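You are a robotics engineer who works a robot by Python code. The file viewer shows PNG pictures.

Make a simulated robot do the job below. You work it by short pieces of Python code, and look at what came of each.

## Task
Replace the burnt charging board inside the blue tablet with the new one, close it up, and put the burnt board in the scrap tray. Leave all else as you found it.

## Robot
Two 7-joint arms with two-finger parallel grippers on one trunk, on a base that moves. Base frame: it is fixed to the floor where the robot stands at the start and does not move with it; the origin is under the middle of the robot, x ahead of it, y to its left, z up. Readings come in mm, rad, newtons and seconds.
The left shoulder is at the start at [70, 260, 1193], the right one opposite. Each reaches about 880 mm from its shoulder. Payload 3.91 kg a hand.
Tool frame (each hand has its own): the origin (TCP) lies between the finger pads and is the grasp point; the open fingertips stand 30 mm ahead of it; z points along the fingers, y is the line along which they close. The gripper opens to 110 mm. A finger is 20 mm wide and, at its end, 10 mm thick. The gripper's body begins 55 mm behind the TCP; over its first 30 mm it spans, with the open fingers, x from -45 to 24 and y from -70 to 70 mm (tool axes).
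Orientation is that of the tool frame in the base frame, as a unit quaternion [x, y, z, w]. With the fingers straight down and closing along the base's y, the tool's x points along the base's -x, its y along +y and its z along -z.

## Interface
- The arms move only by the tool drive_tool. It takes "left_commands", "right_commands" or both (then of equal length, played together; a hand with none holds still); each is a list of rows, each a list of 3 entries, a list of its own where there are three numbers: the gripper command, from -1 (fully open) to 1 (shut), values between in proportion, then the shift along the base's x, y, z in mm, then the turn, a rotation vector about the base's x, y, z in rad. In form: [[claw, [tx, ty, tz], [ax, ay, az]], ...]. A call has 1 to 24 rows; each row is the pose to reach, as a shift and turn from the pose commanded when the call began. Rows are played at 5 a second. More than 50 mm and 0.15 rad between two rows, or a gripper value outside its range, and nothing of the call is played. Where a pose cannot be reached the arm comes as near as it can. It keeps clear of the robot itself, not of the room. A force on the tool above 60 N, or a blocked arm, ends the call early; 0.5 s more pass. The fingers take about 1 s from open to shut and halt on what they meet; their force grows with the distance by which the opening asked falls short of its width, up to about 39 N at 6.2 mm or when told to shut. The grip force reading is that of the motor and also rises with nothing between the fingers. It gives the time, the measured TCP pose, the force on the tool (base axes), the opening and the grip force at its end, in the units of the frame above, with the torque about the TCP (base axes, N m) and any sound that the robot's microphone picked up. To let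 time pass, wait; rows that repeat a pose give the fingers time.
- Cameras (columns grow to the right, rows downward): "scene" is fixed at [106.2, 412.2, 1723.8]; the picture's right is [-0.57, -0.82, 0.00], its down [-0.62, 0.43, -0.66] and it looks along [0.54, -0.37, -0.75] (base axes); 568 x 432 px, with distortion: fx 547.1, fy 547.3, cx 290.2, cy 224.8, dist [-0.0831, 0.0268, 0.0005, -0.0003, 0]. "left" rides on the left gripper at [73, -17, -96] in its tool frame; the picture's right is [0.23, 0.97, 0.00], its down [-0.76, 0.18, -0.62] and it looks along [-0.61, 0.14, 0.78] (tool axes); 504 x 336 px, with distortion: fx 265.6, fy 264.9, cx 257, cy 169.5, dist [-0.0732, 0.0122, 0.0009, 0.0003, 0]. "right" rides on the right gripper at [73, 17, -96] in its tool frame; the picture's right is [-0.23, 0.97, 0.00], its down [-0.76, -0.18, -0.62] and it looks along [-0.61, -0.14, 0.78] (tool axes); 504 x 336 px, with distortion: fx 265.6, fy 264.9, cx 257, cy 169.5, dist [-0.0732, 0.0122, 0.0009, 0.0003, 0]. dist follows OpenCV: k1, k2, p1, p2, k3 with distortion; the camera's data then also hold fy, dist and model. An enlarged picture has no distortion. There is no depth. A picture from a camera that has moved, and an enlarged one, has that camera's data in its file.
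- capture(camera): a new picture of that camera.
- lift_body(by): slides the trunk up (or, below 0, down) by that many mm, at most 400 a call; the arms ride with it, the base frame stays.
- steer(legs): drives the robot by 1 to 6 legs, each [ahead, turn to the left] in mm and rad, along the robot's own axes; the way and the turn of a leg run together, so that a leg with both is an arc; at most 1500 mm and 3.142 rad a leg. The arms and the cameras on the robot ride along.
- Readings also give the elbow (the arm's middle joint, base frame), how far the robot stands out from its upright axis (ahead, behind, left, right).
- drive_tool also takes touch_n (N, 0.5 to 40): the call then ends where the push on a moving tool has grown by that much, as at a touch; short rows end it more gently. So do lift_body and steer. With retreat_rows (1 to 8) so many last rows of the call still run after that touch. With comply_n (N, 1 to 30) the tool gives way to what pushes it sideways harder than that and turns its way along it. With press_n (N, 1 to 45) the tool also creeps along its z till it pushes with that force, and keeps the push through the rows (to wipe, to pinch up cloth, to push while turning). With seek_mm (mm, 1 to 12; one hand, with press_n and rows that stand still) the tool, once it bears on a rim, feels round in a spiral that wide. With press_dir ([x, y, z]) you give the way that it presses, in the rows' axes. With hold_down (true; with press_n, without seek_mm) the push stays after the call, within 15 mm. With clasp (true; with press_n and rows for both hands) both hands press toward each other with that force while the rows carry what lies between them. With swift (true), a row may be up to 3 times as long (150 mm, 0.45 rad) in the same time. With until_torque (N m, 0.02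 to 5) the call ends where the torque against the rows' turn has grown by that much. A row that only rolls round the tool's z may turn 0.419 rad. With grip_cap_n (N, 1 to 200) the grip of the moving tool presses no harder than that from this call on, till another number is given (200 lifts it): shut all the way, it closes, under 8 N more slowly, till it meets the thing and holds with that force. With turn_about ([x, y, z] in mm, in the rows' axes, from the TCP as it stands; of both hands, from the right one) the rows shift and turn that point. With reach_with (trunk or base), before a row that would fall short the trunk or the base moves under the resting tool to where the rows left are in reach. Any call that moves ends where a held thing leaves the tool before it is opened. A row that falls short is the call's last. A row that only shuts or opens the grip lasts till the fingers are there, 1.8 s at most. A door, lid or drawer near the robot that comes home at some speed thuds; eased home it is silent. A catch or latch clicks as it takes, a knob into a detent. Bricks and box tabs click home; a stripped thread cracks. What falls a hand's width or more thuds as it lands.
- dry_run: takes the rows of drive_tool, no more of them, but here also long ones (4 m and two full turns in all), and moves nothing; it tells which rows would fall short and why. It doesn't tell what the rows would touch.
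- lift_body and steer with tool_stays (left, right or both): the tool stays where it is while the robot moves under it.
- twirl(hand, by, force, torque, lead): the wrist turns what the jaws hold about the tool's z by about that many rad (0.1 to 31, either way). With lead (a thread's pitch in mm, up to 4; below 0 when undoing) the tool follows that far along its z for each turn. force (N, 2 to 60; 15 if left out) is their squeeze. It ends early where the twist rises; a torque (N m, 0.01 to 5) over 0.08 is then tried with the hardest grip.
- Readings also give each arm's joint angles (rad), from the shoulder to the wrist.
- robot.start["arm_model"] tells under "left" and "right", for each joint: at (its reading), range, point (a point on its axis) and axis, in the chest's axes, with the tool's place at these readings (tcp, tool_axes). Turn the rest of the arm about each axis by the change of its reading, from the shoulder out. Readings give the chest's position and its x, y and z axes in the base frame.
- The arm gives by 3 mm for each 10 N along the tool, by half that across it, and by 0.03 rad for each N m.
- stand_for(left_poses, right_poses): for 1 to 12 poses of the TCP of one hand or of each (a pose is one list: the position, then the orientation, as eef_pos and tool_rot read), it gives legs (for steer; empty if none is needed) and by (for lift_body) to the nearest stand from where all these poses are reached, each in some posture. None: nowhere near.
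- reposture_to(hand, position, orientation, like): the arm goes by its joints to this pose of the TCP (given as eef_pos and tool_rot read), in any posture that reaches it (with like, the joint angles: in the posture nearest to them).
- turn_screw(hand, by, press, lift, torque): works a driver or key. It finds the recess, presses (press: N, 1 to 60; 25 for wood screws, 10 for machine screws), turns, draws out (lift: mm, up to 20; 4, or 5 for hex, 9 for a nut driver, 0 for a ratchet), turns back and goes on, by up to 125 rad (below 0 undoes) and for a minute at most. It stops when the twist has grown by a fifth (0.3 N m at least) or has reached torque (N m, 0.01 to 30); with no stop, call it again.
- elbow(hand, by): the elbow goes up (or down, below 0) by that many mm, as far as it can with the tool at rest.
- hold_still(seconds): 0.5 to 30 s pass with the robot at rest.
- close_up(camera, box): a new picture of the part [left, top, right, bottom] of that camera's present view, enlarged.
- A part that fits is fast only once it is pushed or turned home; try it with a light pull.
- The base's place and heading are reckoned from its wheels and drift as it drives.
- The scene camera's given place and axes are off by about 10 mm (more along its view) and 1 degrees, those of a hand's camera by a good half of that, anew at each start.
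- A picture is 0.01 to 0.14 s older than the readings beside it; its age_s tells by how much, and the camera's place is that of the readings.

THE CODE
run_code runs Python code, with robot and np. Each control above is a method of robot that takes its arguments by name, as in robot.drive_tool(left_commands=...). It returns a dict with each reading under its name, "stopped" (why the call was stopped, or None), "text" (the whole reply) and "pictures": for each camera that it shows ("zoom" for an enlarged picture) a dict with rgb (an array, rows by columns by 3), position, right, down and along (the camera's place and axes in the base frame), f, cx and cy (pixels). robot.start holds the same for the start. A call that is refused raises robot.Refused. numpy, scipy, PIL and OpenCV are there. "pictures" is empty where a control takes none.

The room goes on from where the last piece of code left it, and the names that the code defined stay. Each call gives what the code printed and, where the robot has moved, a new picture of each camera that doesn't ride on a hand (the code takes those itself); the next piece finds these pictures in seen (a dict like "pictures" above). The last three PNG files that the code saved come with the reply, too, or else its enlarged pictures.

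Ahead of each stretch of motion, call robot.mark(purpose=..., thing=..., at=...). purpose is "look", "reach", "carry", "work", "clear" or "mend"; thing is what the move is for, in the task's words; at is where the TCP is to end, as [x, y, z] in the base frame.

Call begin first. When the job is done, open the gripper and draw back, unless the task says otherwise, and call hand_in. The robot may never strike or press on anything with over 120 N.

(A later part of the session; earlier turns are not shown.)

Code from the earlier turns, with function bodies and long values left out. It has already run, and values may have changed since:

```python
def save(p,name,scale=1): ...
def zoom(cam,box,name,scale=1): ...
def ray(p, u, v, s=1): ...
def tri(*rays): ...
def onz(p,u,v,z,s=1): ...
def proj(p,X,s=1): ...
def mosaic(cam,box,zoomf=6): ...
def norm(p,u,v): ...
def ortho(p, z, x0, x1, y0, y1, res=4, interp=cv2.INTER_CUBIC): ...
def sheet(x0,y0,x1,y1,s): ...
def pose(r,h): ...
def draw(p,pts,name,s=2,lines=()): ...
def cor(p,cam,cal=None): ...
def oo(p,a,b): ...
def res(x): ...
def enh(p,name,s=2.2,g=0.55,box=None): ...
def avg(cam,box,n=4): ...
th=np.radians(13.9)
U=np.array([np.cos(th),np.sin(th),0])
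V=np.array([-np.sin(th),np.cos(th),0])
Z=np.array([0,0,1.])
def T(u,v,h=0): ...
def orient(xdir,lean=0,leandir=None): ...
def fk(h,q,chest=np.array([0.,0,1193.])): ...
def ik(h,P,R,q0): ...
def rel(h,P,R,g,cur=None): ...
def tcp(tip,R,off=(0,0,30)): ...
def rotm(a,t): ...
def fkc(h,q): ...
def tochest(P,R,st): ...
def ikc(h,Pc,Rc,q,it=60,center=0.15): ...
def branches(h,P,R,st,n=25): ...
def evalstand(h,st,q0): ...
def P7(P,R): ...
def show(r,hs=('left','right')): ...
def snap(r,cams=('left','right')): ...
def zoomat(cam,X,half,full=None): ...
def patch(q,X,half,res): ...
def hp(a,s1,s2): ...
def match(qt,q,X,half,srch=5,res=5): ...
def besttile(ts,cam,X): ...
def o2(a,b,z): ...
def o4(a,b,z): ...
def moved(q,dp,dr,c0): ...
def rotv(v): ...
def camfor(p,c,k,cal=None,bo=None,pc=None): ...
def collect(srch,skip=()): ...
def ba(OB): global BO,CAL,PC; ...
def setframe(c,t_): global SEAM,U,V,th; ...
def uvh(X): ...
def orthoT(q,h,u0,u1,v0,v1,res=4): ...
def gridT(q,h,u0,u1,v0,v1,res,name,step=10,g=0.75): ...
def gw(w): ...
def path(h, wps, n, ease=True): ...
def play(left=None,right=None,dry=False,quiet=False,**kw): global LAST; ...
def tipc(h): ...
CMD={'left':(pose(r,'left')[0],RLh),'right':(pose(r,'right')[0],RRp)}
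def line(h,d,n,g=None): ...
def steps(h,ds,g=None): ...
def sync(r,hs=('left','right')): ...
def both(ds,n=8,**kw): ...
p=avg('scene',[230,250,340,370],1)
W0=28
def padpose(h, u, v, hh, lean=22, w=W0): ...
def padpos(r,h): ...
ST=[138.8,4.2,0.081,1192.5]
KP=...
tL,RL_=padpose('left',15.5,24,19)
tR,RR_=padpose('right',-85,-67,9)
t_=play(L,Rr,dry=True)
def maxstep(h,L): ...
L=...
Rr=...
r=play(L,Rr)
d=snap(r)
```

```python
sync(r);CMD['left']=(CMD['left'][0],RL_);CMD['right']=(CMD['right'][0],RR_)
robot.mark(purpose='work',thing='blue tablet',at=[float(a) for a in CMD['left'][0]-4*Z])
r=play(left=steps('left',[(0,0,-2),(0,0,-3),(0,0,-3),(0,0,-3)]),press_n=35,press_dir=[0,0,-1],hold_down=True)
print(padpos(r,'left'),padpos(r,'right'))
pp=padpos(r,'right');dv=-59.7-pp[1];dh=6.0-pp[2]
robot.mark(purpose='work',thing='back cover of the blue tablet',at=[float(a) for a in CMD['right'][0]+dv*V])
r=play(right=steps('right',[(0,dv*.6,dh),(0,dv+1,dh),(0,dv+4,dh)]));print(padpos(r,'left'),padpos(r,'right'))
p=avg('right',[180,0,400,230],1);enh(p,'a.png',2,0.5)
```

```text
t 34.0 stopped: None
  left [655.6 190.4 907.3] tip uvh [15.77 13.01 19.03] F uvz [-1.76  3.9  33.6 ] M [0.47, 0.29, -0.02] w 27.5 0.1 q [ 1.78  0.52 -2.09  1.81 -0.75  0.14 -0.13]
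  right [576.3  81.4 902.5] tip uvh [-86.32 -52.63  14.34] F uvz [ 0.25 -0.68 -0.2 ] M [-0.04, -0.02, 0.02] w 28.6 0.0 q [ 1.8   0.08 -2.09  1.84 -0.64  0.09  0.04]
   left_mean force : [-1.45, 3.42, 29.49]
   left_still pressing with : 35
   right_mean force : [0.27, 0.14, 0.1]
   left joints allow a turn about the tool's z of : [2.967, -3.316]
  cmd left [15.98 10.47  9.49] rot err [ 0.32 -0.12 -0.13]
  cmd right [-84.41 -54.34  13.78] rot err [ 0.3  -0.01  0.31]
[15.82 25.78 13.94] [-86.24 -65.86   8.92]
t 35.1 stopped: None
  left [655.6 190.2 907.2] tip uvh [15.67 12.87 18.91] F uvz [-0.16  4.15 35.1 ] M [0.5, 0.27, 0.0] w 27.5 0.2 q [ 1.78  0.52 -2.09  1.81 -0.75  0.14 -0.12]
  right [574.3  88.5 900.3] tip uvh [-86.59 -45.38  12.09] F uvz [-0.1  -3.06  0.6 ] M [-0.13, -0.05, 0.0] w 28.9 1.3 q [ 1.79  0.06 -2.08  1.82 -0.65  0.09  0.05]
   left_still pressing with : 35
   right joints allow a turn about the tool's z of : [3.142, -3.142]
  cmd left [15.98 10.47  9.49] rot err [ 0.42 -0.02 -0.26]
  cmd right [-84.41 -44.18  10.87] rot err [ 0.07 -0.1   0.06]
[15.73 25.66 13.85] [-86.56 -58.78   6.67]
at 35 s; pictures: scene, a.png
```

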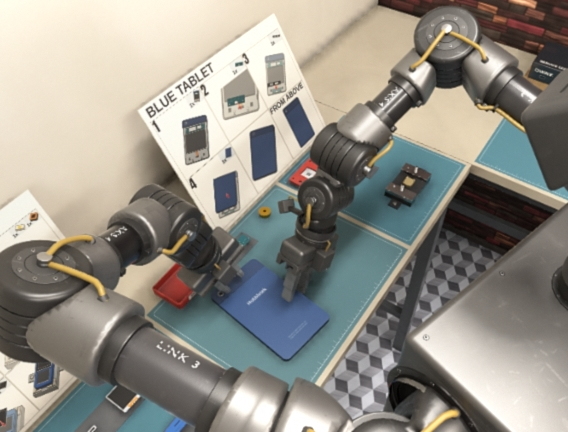

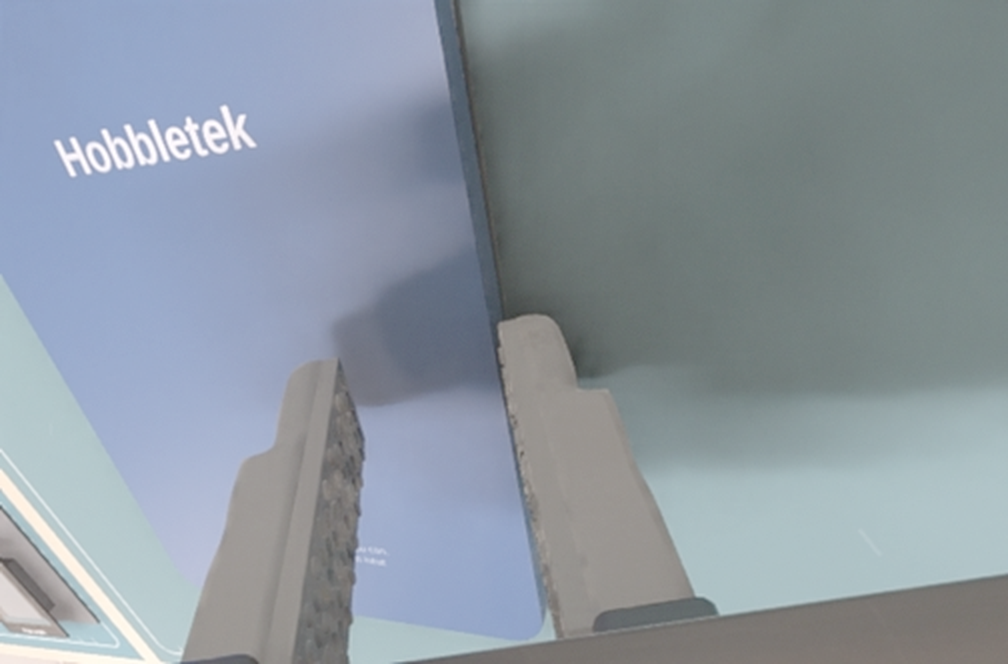

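```python
r=play(right=steps('right',[(0,1.5,-.6),(0,3,-.3),(0,3,1),(0,3,2.3)]));print(padpos(r,'left'),padpos(r,'right'))
p=avg('right',[180,0,400,230],1);enh(p,'a.png',2,0.5)
p=avg('left',[140,70,350,210],1);enh(p,'b.png',2,0.5)
```

```text
t 36.2 stopped: None
  left [655.5 190.1 907.2] tip uvh [15.47 12.87 18.88] F uvz [-0.98  5.47 33.7 ] M [0.54, 0.28, -0.21] w 27.5 0.0 q [ 1.78  0.52 -2.09  1.81 -0.76  0.14 -0.13]
  right [573.8  89.1 903.5] tip uvh [-87.02 -44.91  15.2 ] F uvz [-0.17 -9.1  -2.3 ] M [-0.25, -0.05, -0.02] w 29.8 4.3 q [ 1.8   0.05 -2.08  1.82 -0.66  0.09  0.06]
   left_still pressing with : 35
   right joints allow a turn about the tool's z of : [3.142, -3.142]
  cmd left [15.98 10.47  9.49] rot err [ 0.55  0.06 -0.51]
  cmd right [-84.41 -41.18  13.17] rot err [-0.42 -0.04  0.08]
[15.59 25.67 13.85] [-87.01 -58.76   9.72]
at 36 s; pictures: scene, a.png, b.png
```

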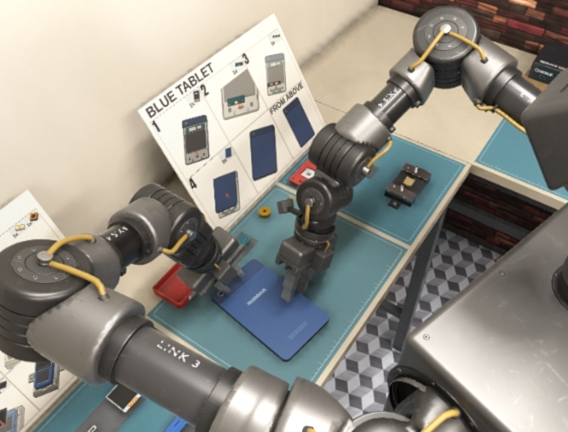

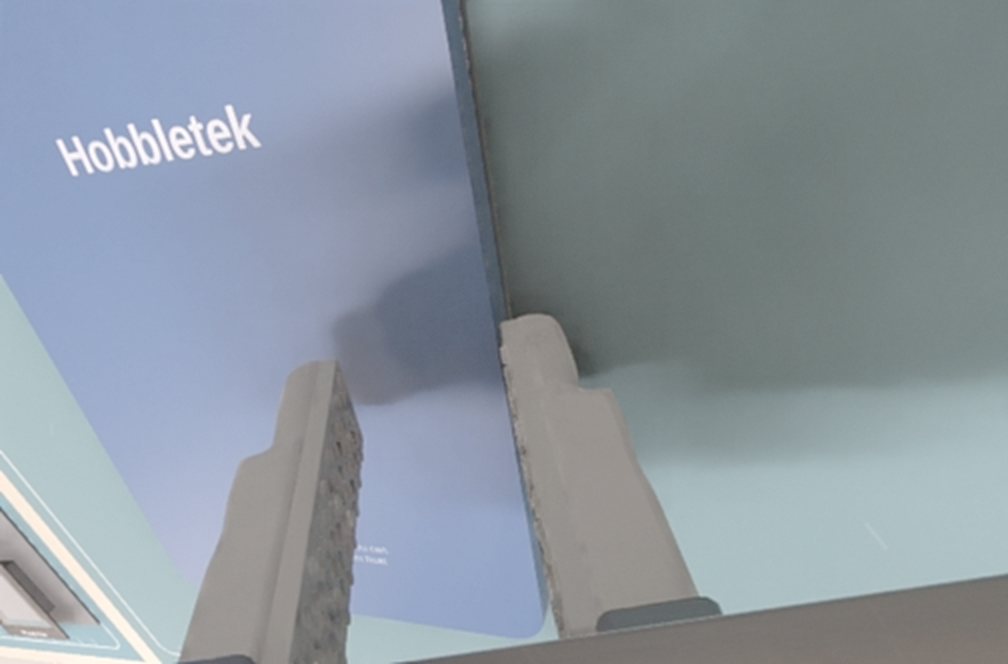

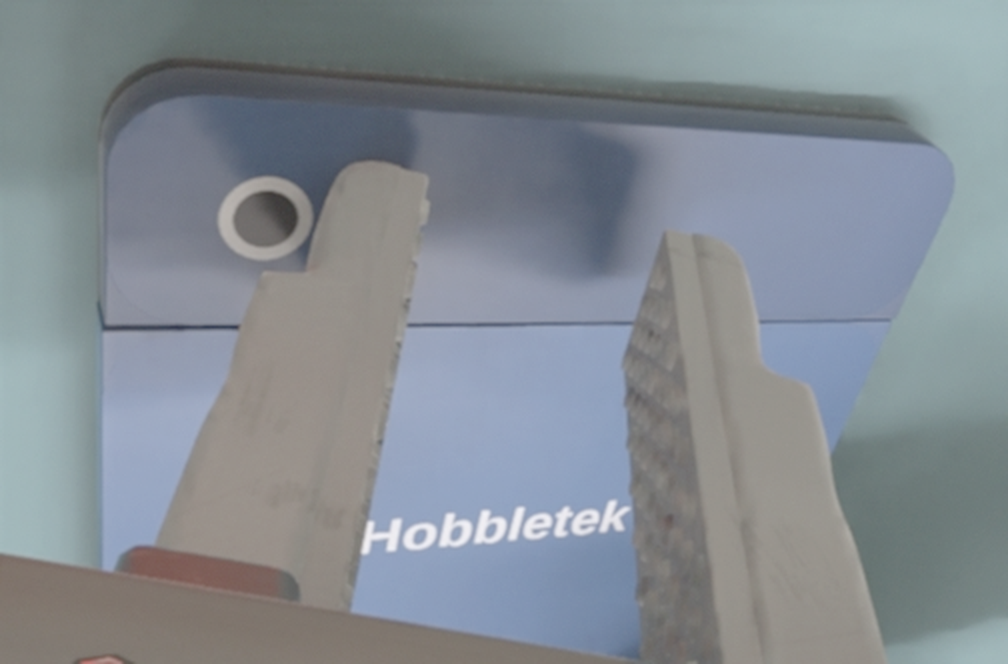

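```python
p=avg('scene',[230,250,340,370],1);gridT(cor(p,'scene'),10.3,-185,40,-75,75,5,'a.png')
p=avg('scene',[272,300,342,365],2);enh(p,'b.png',2,0.5)
p=avg('right',[255,85,335,138],3);enh(p,'c.png',2,0.45)
```

```text
at 36 s; pictures: a.png, b.png, c.png
```

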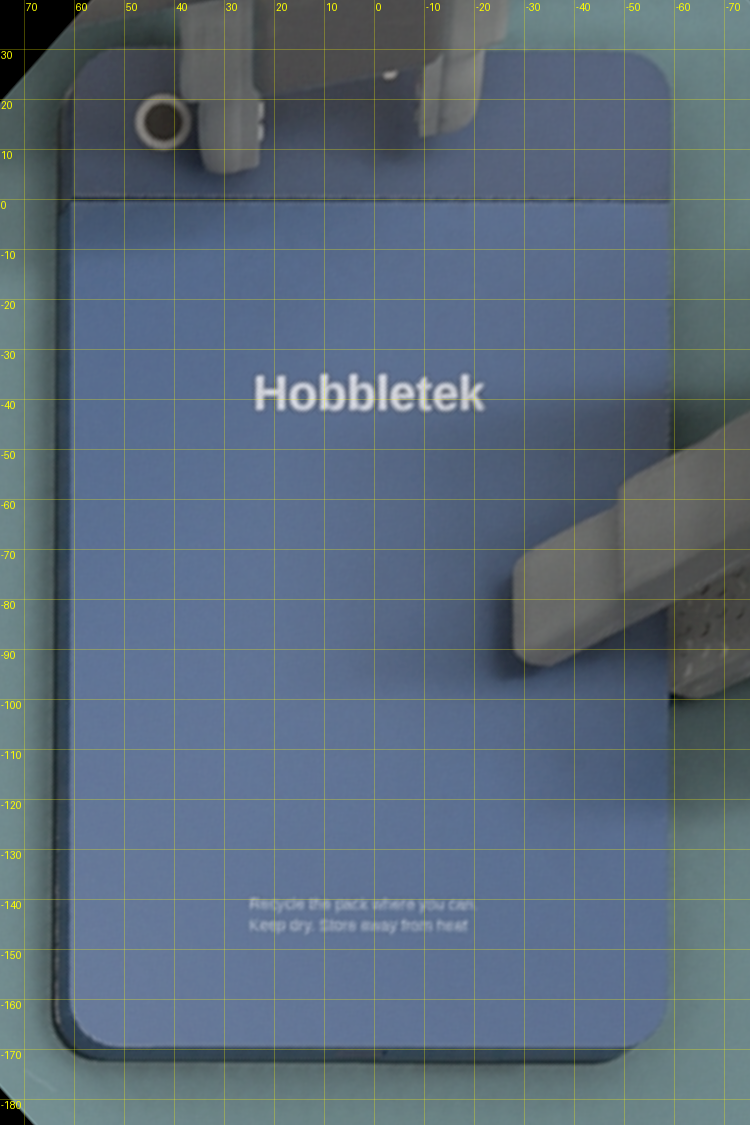

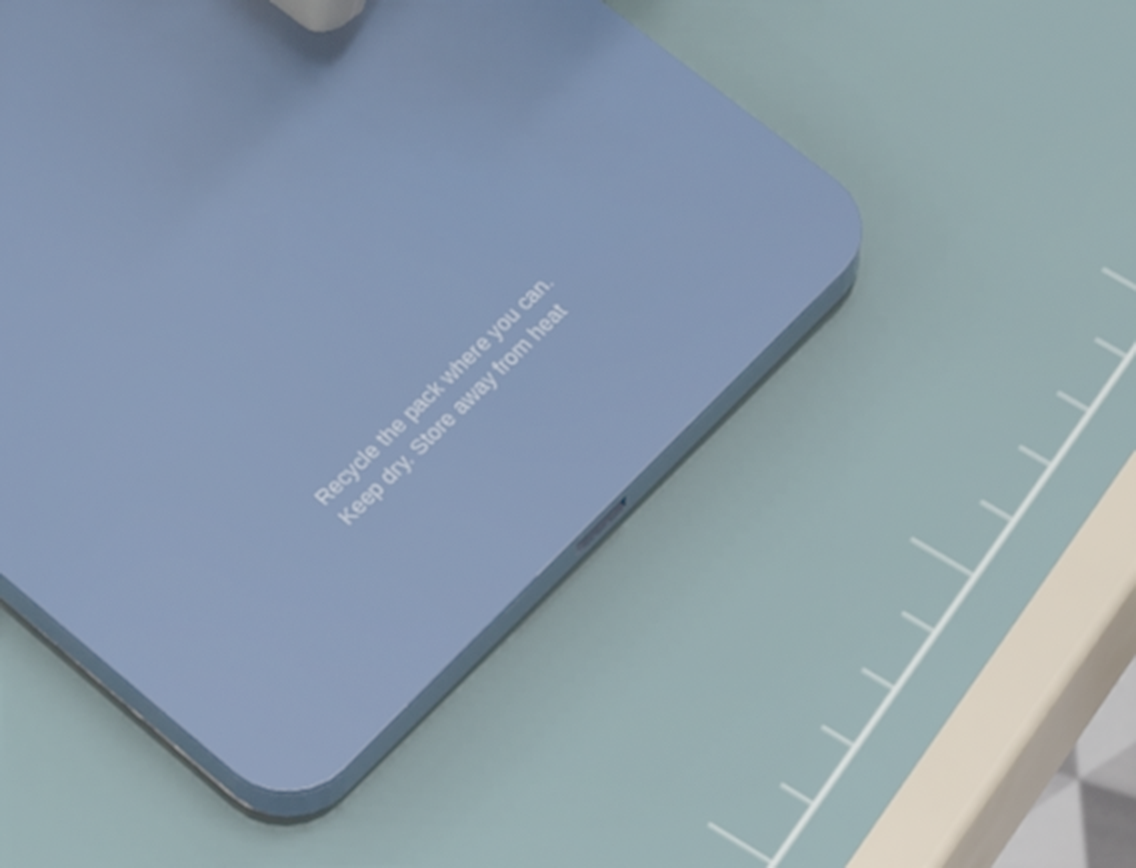

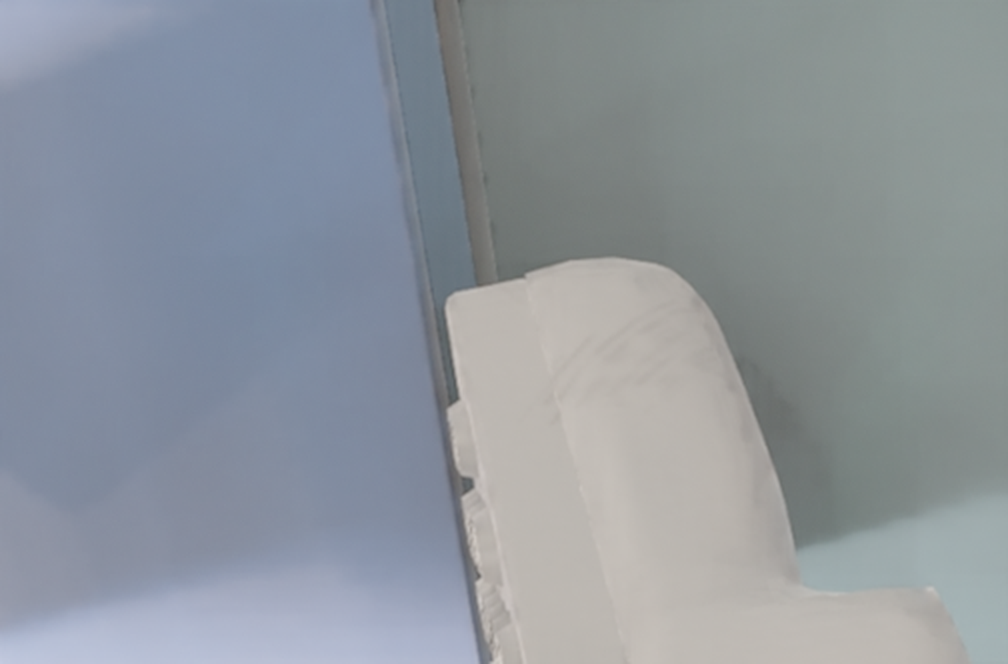

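```python
r=robot.hold_still(seconds=0.6);show(r);print(padpos(r,'right'))
F=np.array(r['right_mean force']);print(F@U,F@V,F[2])
```

```text
t 36.8 stopped: None
  left [655.4 190.1 907.2] tip uvh [15.37 12.89 18.88] F uvz [-1.09  5.9  34.4 ] M [0.54, 0.22, -0.21] w 27.5 0.0 q [ 1.78  0.52 -2.09  1.81 -0.76  0.14 -0.13]
  right [573.9  89.4 903.8] tip uvh [-86.79 -44.59  15.52] F uvz [-0.42 -7.5  -0.5 ] M [-0.28, -0.03, 0.0] w 29.6 4.3 q [ 1.8   0.05 -2.08  1.82 -0.66  0.09  0.06]
   left_mean force : [-2.29, 4.71, 34.46]
   left_still pressing with : 35
   right_mean force : [1.81, -8.27, -1.9]
[-86.77 -58.34  10.05]
-0.1173925259722965 -8.464940578341105 -1.9
at 37 s; pictures: scene
```

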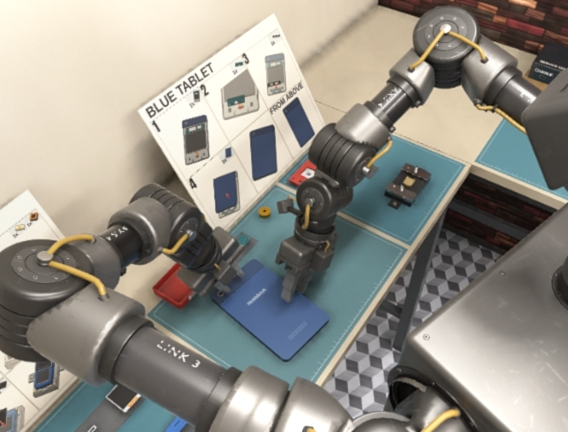

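```python
OFF=np.array([-1.9,1.7,0.6])  # reading minus command while the left hand presses
def pp_(h,u,v,hh,lean,off=(0,0,0)):
    t_,R_=padpose(h,u-off[0],v-off[1],hh-off[2],lean);return (t_,R_,gw(W0))
Rr=path('right',[pp_('right',-85,-64,10,22.5,OFF)+(.25,),pp_('right',-45,-65,8,26,OFF)+(.65,),pp_('right',-16,-62,5.4,28,OFF)+(1,)],9)
t_=play(right=Rr,dry=True)
if 'every row' in t_:
    robot.mark(purpose='mend',thing='back cover of the blue tablet',at=[float(a) for a in Rr[-1][0]])
    r=play(right=Rr);print(padpos(r,'left'),padpos(r,'right'))
    p=avg('right',[180,0,400,230],1);enh(p,'a.png',2,0.5)
    p=avg('scene',[170,150,340,290],1);enh(p,'b.png',2,0.7)
```

```text
every row is in reach
t 39.0 stopped: None
  left [655.4 190.3 907.2] tip uvh [15.4  12.97 18.93] F uvz [-0.64  3.85 34.  ] M [0.45, 0.25, -0.21] w 27.4 0.1 q [ 1.78  0.52 -2.09  1.81 -0.75  0.14 -0.13]
  right [644.4  96.  900.6] tip uvh [-16.8  -51.21  13.7 ] F uvz [-0.18  0.56  0.1 ] M [-0.02, -0.02, 0.04] w 28.6 0.1 q [ 1.75  0.09 -2.11  1.58 -0.56  0.27 -0.13]
   left_still pressing with : 35
   right joints allow a turn about the tool's z of : [3.491, -3.142]
  cmd left [15.98 10.47  9.49] rot err [ 0.31  0.01 -0.62]
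  cmd right [-14.1  -51.34  11.37] rot err [-0.04  0.03  0.48]
[15.54 25.69 13.86] [-16.7  -63.84   7.  ]
at 39 s; pictures: scene, a.png, b.png
```

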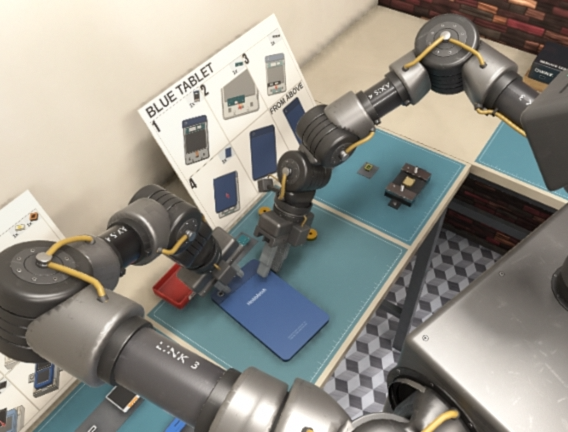

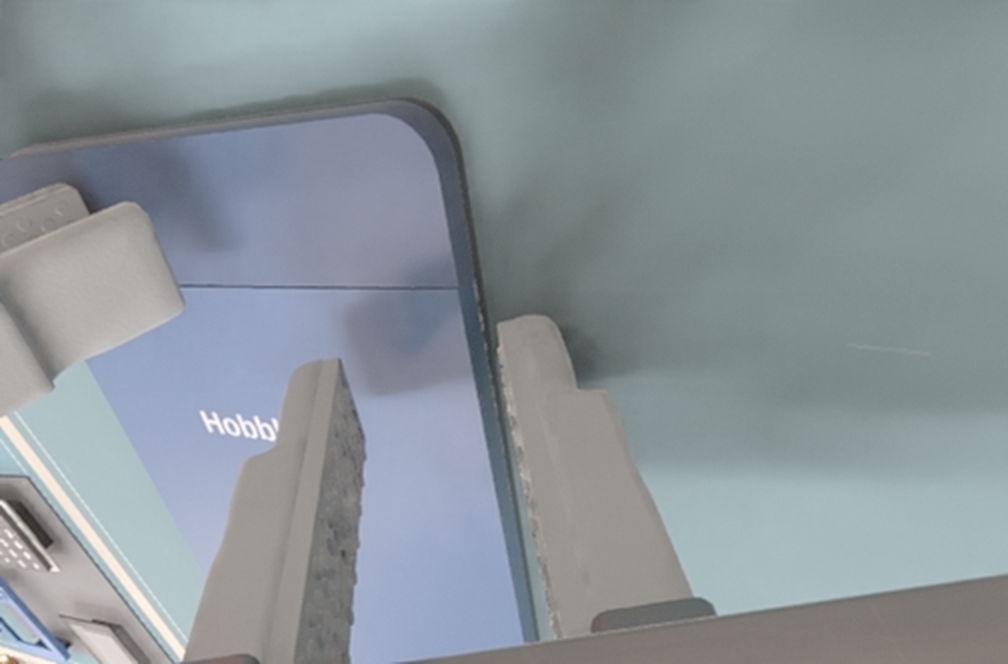

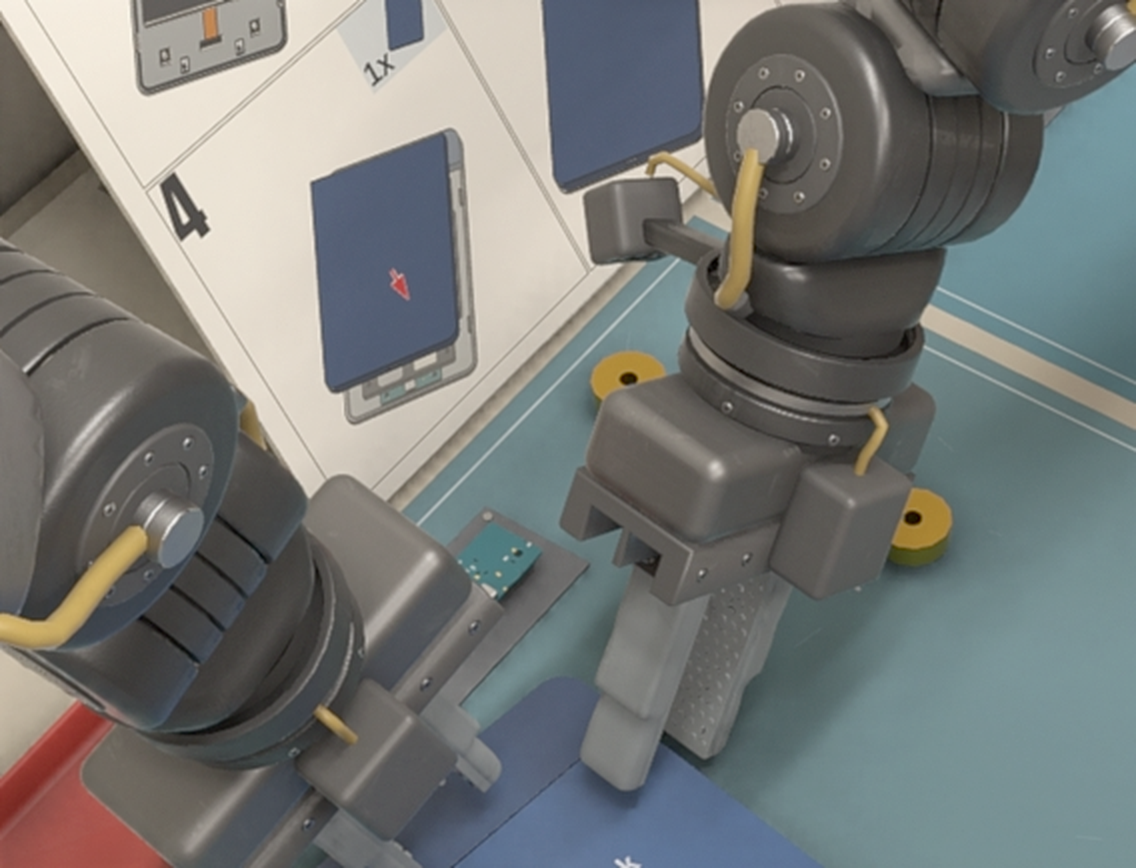

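```python
robot.mark(purpose='work',thing='back cover of the blue tablet',at=[float(a) for a in CMD['right'][0]+5*V])
r=play(right=steps('right',[(0,2.5,-2),(0,6,-2.5),(0,9.5,-2.8),(0,11.5,-2.5),(0,11.5,-1.6),(0,11.5,-.7)]));print(padpos(r,'left'),padpos(r,'right'))
p=avg('right',[230,30,350,150],2);enh(p,'a.png',2,0.5)
p=avg('left',[140,70,350,210],1);enh(p,'b.png',2,0.5)
```

```text
t 40.3 stopped: None
  left [655.4 190.1 907.2] tip uvh [15.42 12.88 18.88] F uvz [-1.31  6.26 34.4 ] M [0.56, 0.29, -0.14] w 28.0 0.0 q [ 1.78  0.52 -2.09  1.81 -0.76  0.14 -0.13]
  right [643.2 102.5 899.8] tip uvh [-16.42 -44.99  12.7 ] F uvz [-1.61 -8.66 -1.8 ] M [-0.31, 0.0, -0.06] w 29.8 4.6 q [ 1.74  0.07 -2.1   1.56 -0.57  0.26 -0.12]
   left_still pressing with : 35
   right joints allow a turn about the tool's z of : [3.491, -3.142]
  cmd left [15.98 10.47  9.49] rot err [ 0.56 -0.07 -0.6 ]
  cmd right [-14.1  -39.84  10.67] rot err [-0.87 -0.06  0.  ]
[15.58 25.91 13.76] [-16.43 -58.25   5.91]
at 40 s; pictures: scene, a.png, b.png
```

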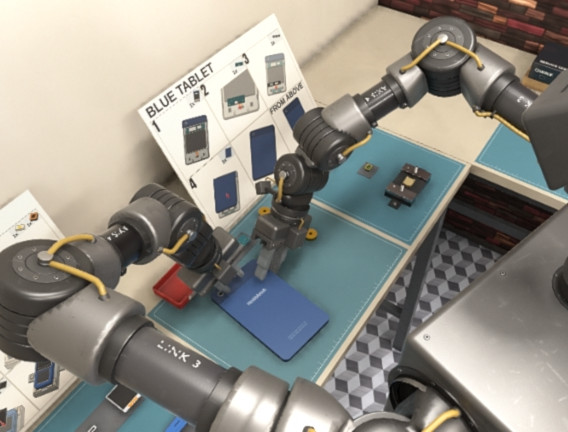

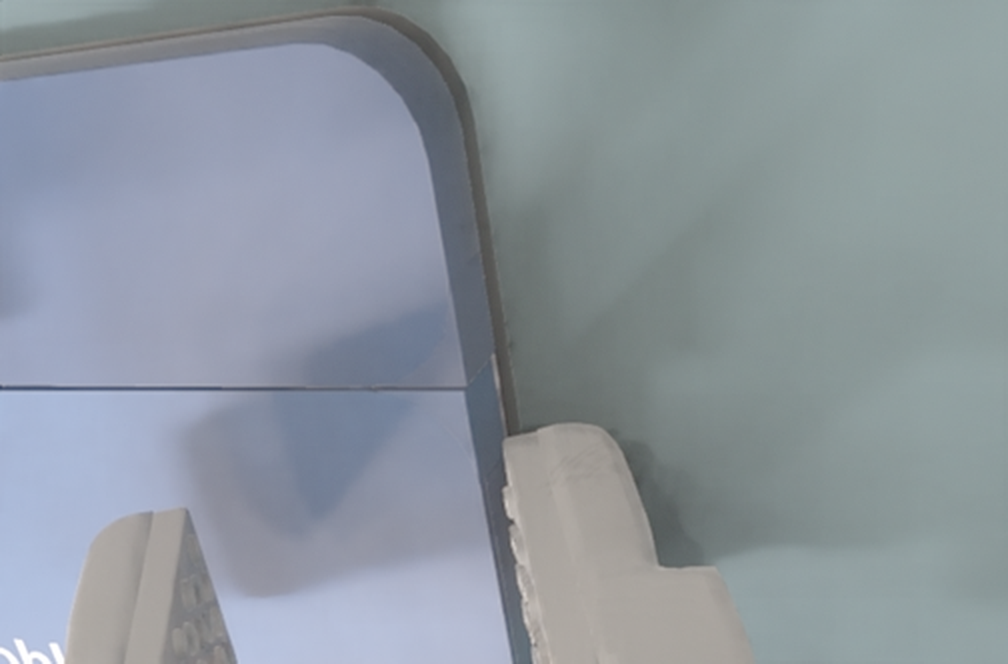

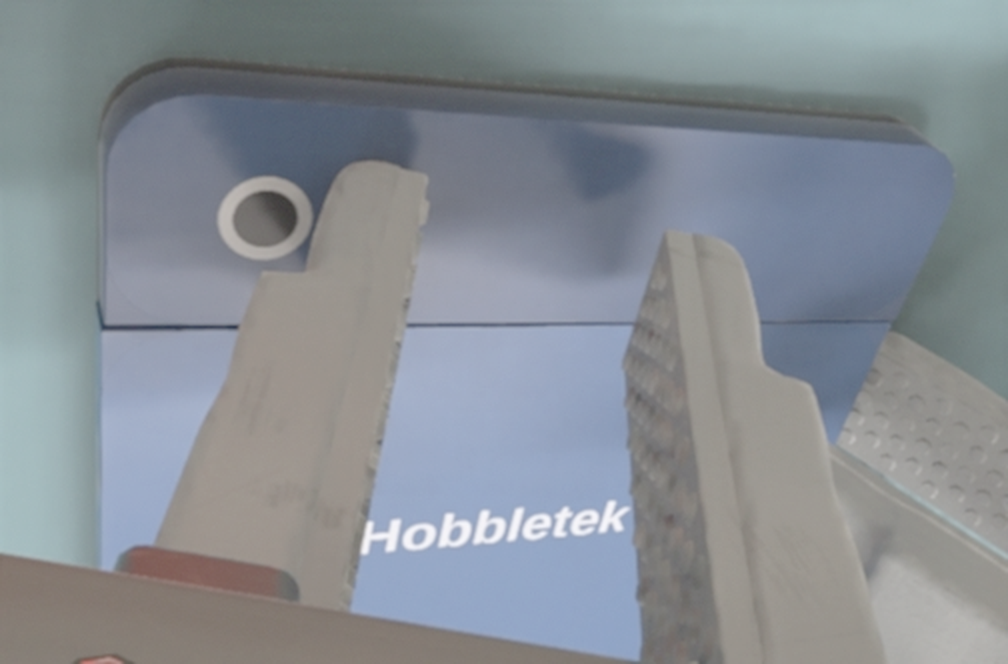

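```python
r=play(right=steps('right',[(0,2,.2),(0,3.5,.9),(0,3.5,1.7)]));print(padpos(r,'left'),padpos(r,'right'))
p=avg('right',[230,30,350,150],2);enh(p,'a.png',2,0.5)
p=avg('left',[140,70,350,210],1);enh(p,'b.png',2,0.5)
```

```text
t 41.0 stopped: None
  left [655.5 189.9 907.2] tip uvh [15.49 12.72 18.86] F uvz [-0.78  6.76 34.1 ] M [0.64, 0.3, -0.12] w 28.1 0.1 q [ 1.78  0.52 -2.09  1.81 -0.76  0.14 -0.13]
  right [643.2 103.8 899.6] tip uvh [-16.11 -43.82  12.45] F uvz [ -1.3  -16.13  -2.1 ] M [-0.52, -0.06, -0.03] w 30.5 7.5 q [ 1.74  0.06 -2.1   1.56 -0.58  0.26 -0.11]
   left_still pressing with : 35
   right joints allow a turn about the tool's z of : [3.491, -3.142]
   heard : pop
  cmd left [15.98 10.47  9.49] rot err [ 0.67 -0.04 -0.49]
  cmd right [-14.1  -36.34  12.37] rot err [-1.1  -0.03 -0.21]
[15.62 25.81 13.74] [-16.18 -57.42   5.55]
at 41 s; pictures: scene, a.png, b.png
```

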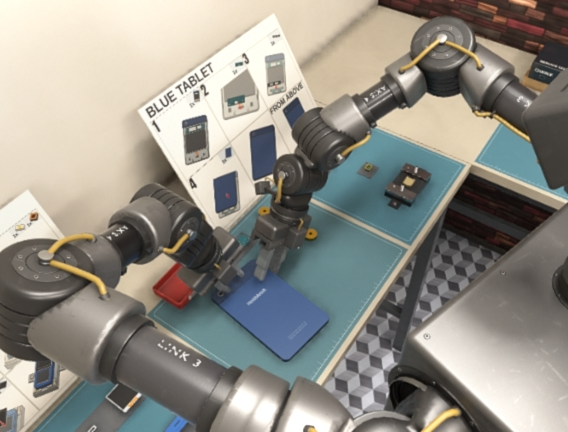

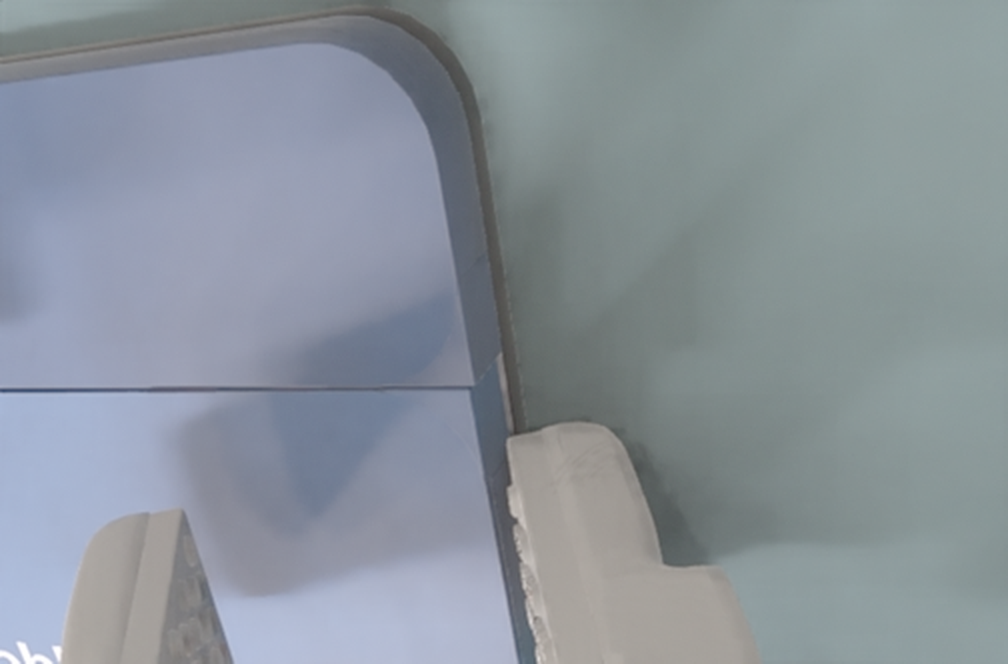

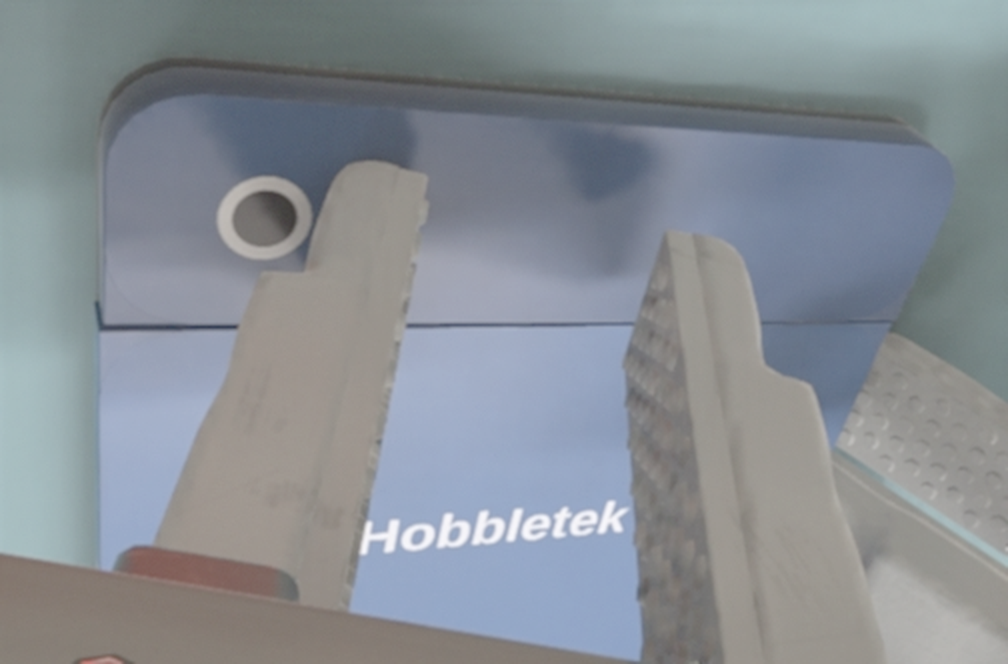

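```python
robot.mark(purpose='reach',thing='back cover of the blue tablet',at=[float(a) for a in tcp(*padpose('right',-87,-60,5))])
r=play(right=steps('right',[(0,-3,.3),(0,-7,.3),(0,-11,0),(-2,-15,0)]));print(padpos(r,'left'),padpos(r,'right'))
p=avg('right',[230,30,350,150],2);enh(p,'a.png',2,0.5)
```

```text
t 42.9 stopped: None
  left [655.4 190.4 907.2] tip uvh [15.49 13.06 18.93] F uvz [-1.4   2.79 34.7 ] M [0.49, 0.29, -0.13] w 27.2 0.0 q [ 1.78  0.52 -2.09  1.81 -0.75  0.14 -0.13]
  right [646.1  97.4 900.5] tip uvh [-14.67 -50.19  13.63] F uvz [ 0.31 -0.89 -0.1 ] M [0.0, -0.01, 0.01] w 28.8 0.0 q [ 1.74  0.09 -2.1   1.57 -0.56  0.26 -0.14]
   left_still pressing with : 35
   right joints allow a turn about the tool's z of : [3.491, -3.142]
  cmd left [15.98 10.47  9.49] rot err [ 0.32 -0.08 -0.48]
  cmd right [-16.1  -51.34  12.37] rot err [ 0.09 -0.12  0.2 ]
[15.61 25.69 13.9 ] [-14.61 -62.89   6.85]
at 43 s; pictures: scene, a.png
```

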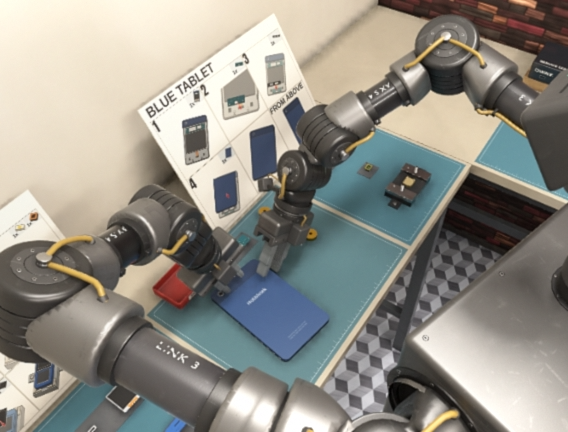

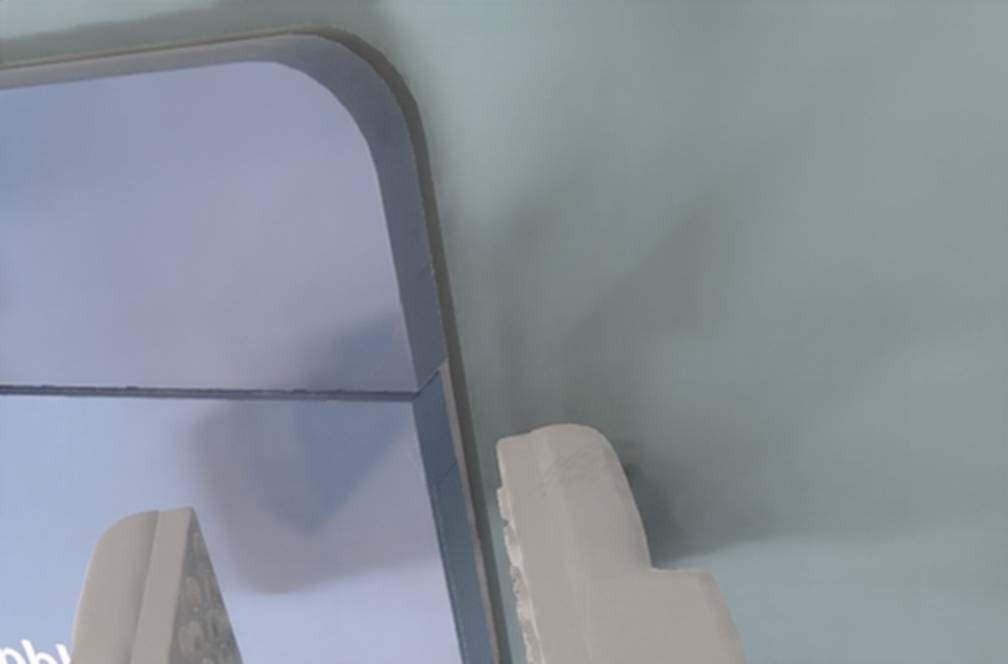

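```python
CMD['left']=(CMD['left'][0]-3*Z,CMD['left'][1])
t0=tipc('left')
L=path('left',[(t0+19*Z+1.5*V,RL_,gw(W0),.25),pp_('left',-25,62,24,22)+(.6,),pp_('left',-87,67,12,22)+(1,)],12)
Rr=path('right',[pp_('right',-25,-66,9,27)+(.25,),pp_('right',-87,-65,9,22)+(1,)],12)
t_=play(L,Rr,dry=True)
if 'every row' in t_:
    r=play(L,Rr);print(padpos(r,'left'),padpos(r,'right'))
    d=snap(r);save(d['left'],'a.png',2);save(d['right'],'b.png',2)
    p=avg('scene',[230,250,340,370],1);gridT(cor(p,'scene'),10.3,-185,40,-75,75,5,'c.png')
```

```text
every row is in reach
t 46.3 stopped: None
  left [547.  207.9 902.2] tip uvh [-86.26  54.59  13.99] F uvz [-0.33  0.8  -0.1 ] M [-0.01, -0.01, -0.02] w 28.8 0.0 q [ 1.8   0.69 -2.11  2.23 -0.76 -0.1   0.01]
  right [574.4  84.1 904. ] tip uvh [-87.64 -49.5   15.87] F uvz [ 0.13 -0.34  0.  ] M [0.0, -0.03, -0.04] w 28.8 0.2 q [ 1.8   0.08 -2.07  1.85 -0.66  0.08  0.05]
   left joints allow a turn about the tool's z of : [2.967, -2.967]
   right joints allow a turn about the tool's z of : [3.142, -3.142]
  cmd left [-87.    54.02  17.24] rot err [-0.09  0.28 -0.21]
  cmd right [-87.   -52.02  14.24] rot err [0.38 0.3  0.02]
[-86.24  67.94   8.59] [-87.65 -62.81  10.38]
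at 46 s; pictures: scene, a.png, b.png, c.png
```

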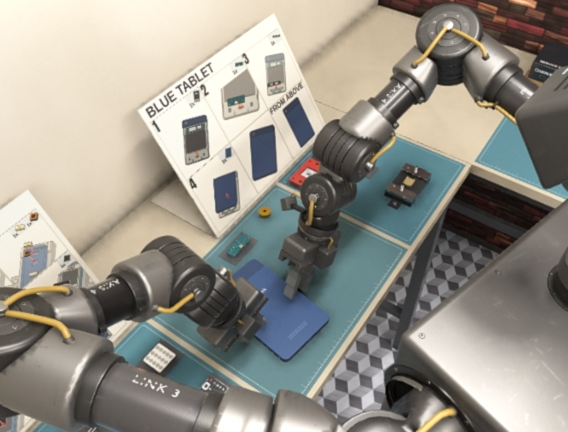

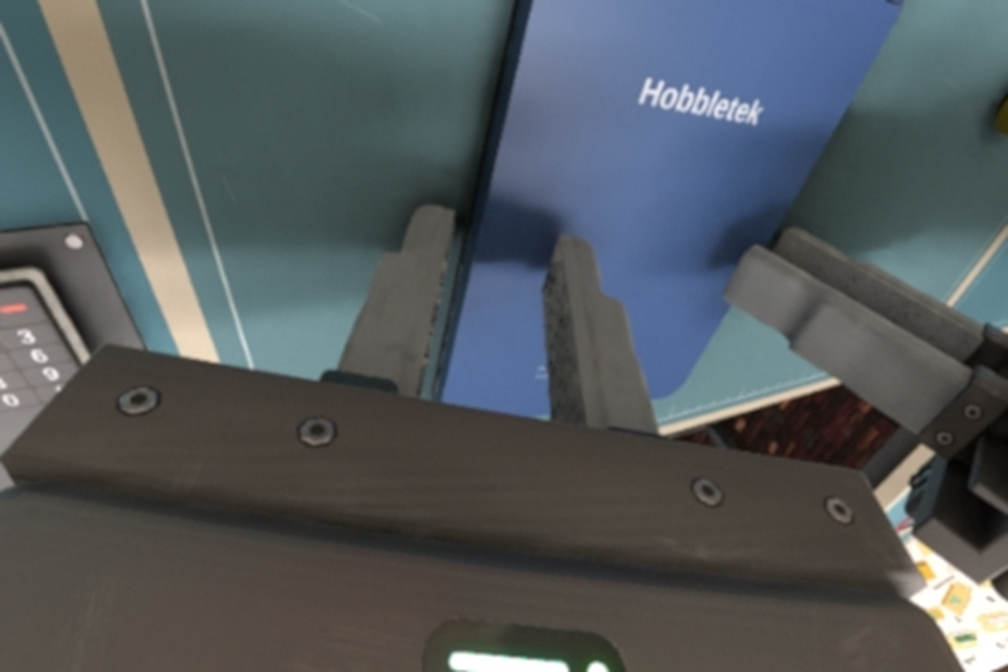

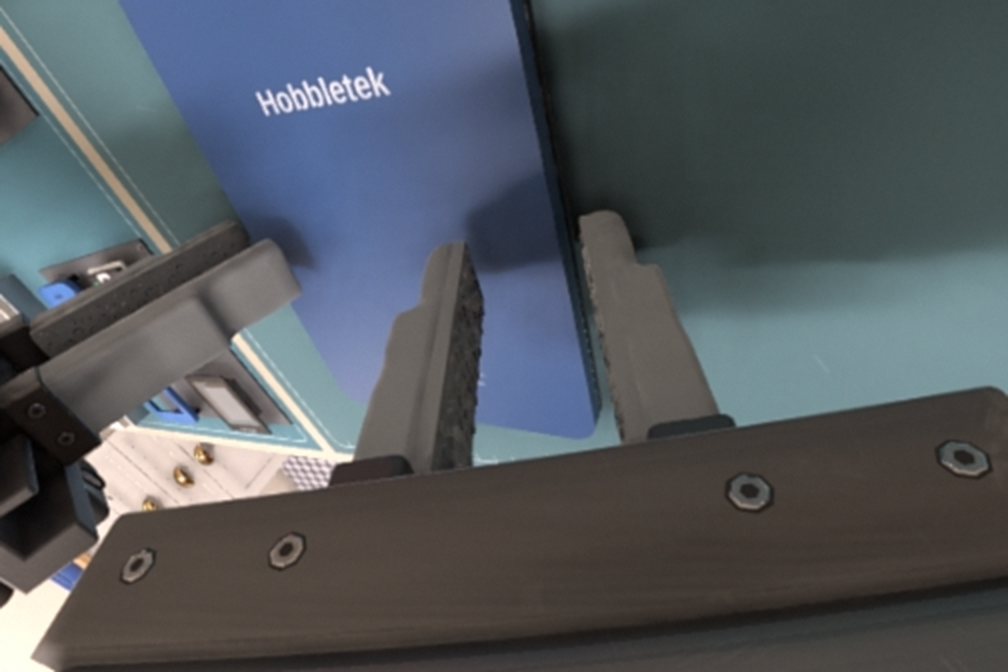

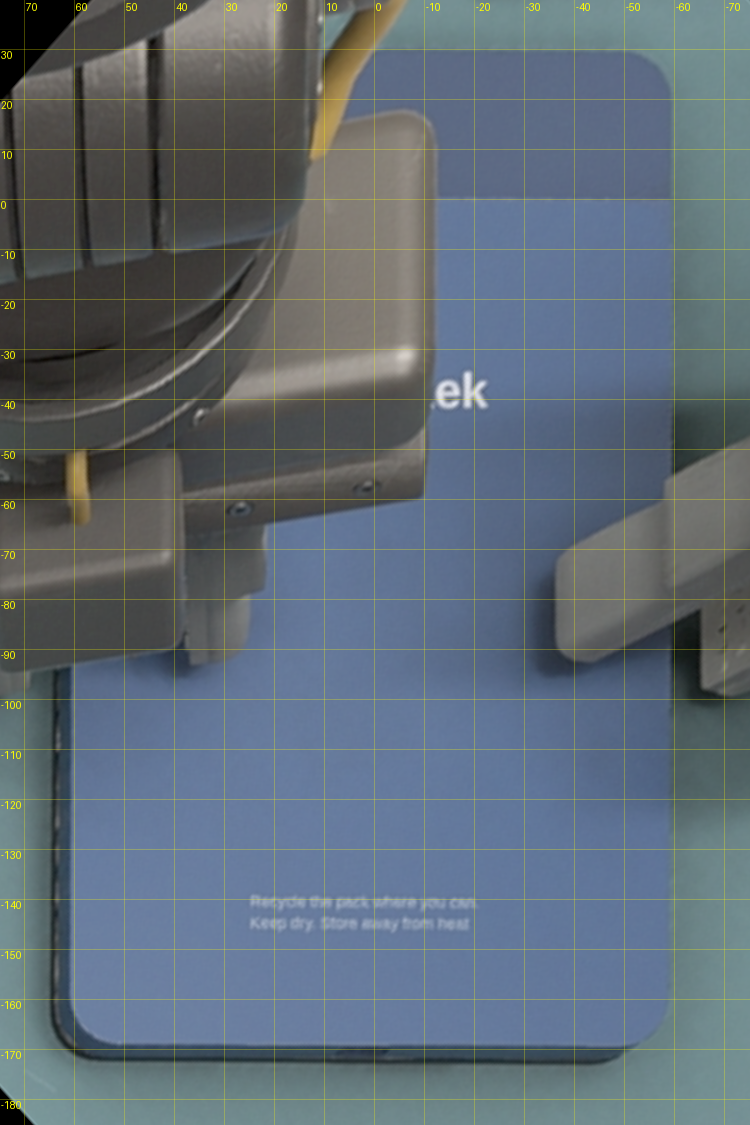

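```python
sync(r)
L=path('left',[pp_('left',-87,62.7,5.8,22)],3);Rr=path('right',[pp_('right',-87,-60.6,5.8,22)],3)
r=play(L,Rr);print(padpos(r,'left'),padpos(r,'right'))
```

```text
t 47.3 stopped: None
  left [545.6 204.2 898.9] tip uvh [-88.22  51.06  10.79] F uvz [ 0.46  0.2  -0.5 ] M [-0.04, -0.03, 0.03] w 28.8 0.1 q [ 1.78  0.68 -2.11  2.23 -0.76 -0.13  0.02]
  right [575.   85.6 899.6] tip uvh [-86.7  -48.53  11.33] F uvz [-0.38 -0.73 -0.3 ] M [0.0, 0.01, 0.01] w 28.8 0.1 q [ 1.79  0.07 -2.08  1.83 -0.66  0.08  0.05]
   left joints allow a turn about the tool's z of : [2.967, -2.967]
   right joints allow a turn about the tool's z of : [3.142, -3.142]
  cmd left [-87.    49.72  11.04] rot err [-0.51 -0.15  0.22]
  cmd right [-87.   -47.62  11.04] rot err [-0.32  0.08  0.1 ]
[-88.27  64.36   5.27] [-86.69 -61.91   6.  ]
at 47 s; pictures: scene
```

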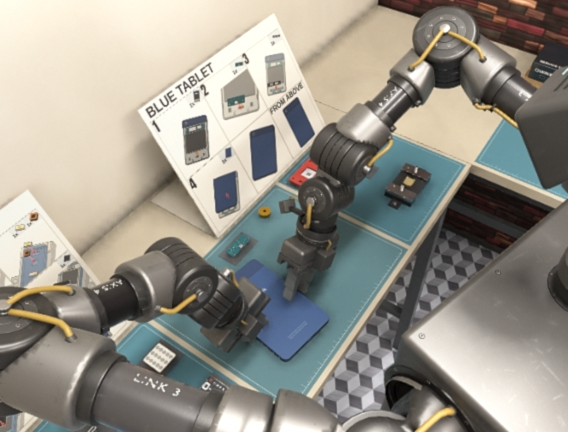

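```python
robot.mark(purpose='carry',thing='back cover of the blue tablet',at=[float(a) for a in CMD['left'][0]+7*Z-3*V])
r=play(steps('left',[(0,-2.5,.5),(0,-4.5,.9),(0,-6.3,1.6),(0,-7.3,2.8),(-.3,-7.3,4.5),(-.7,-7.3,7)]),steps('right',[(0,2.4,0),(0,4.3,.3),(0,6.1,1),(0,7.1,2.2),(-.3,7.1,3.9),(-.7,7.1,6.4)]))
print(padpos(r,'left'),padpos(r,'right'))
p=avg('right',[180,0,400,230],1);enh(p,'a.png',2,0.5)
p=avg('left',[110,0,330,230],1);enh(p,'b.png',2,0.5)
p=avg('scene',[230,250,340,370],1);enh(p,'c.png',2,.7)
```

```text
t 49.0 stopped: None
  left [546.2 200.  905.2] tip uvh [-88.58  47.23  16.93] F uvz [-0.83  8.31  0.3 ] M [0.31, 0.06, -0.02] w 29.8 4.2 q [ 1.8   0.66 -2.1   2.24 -0.78 -0.12  0.05]
  right [572.3  89.4 903.6] tip uvh [-88.43 -44.55  15.19] F uvz [ 0.83 -8.31 -0.4 ] M [-0.27, -0.06, -0.02] w 29.8 4.1 q [ 1.81  0.04 -2.09  1.83 -0.65  0.09  0.08]
   left joints allow a turn about the tool's z of : [2.967, -2.967]
   right joints allow a turn about the tool's z of : [3.142, -3.142]
  cmd left [-87.7   42.42  18.04] rot err [0.27 0.09 0.42]
  cmd right [-87.7  -40.52  17.44] rot err [-1.   -0.07 -0.15]
[-88.68  61.07  11.42] [-88.48 -58.46   9.85]
at 49 s; pictures: scene, a.png, b.png, c.png
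```

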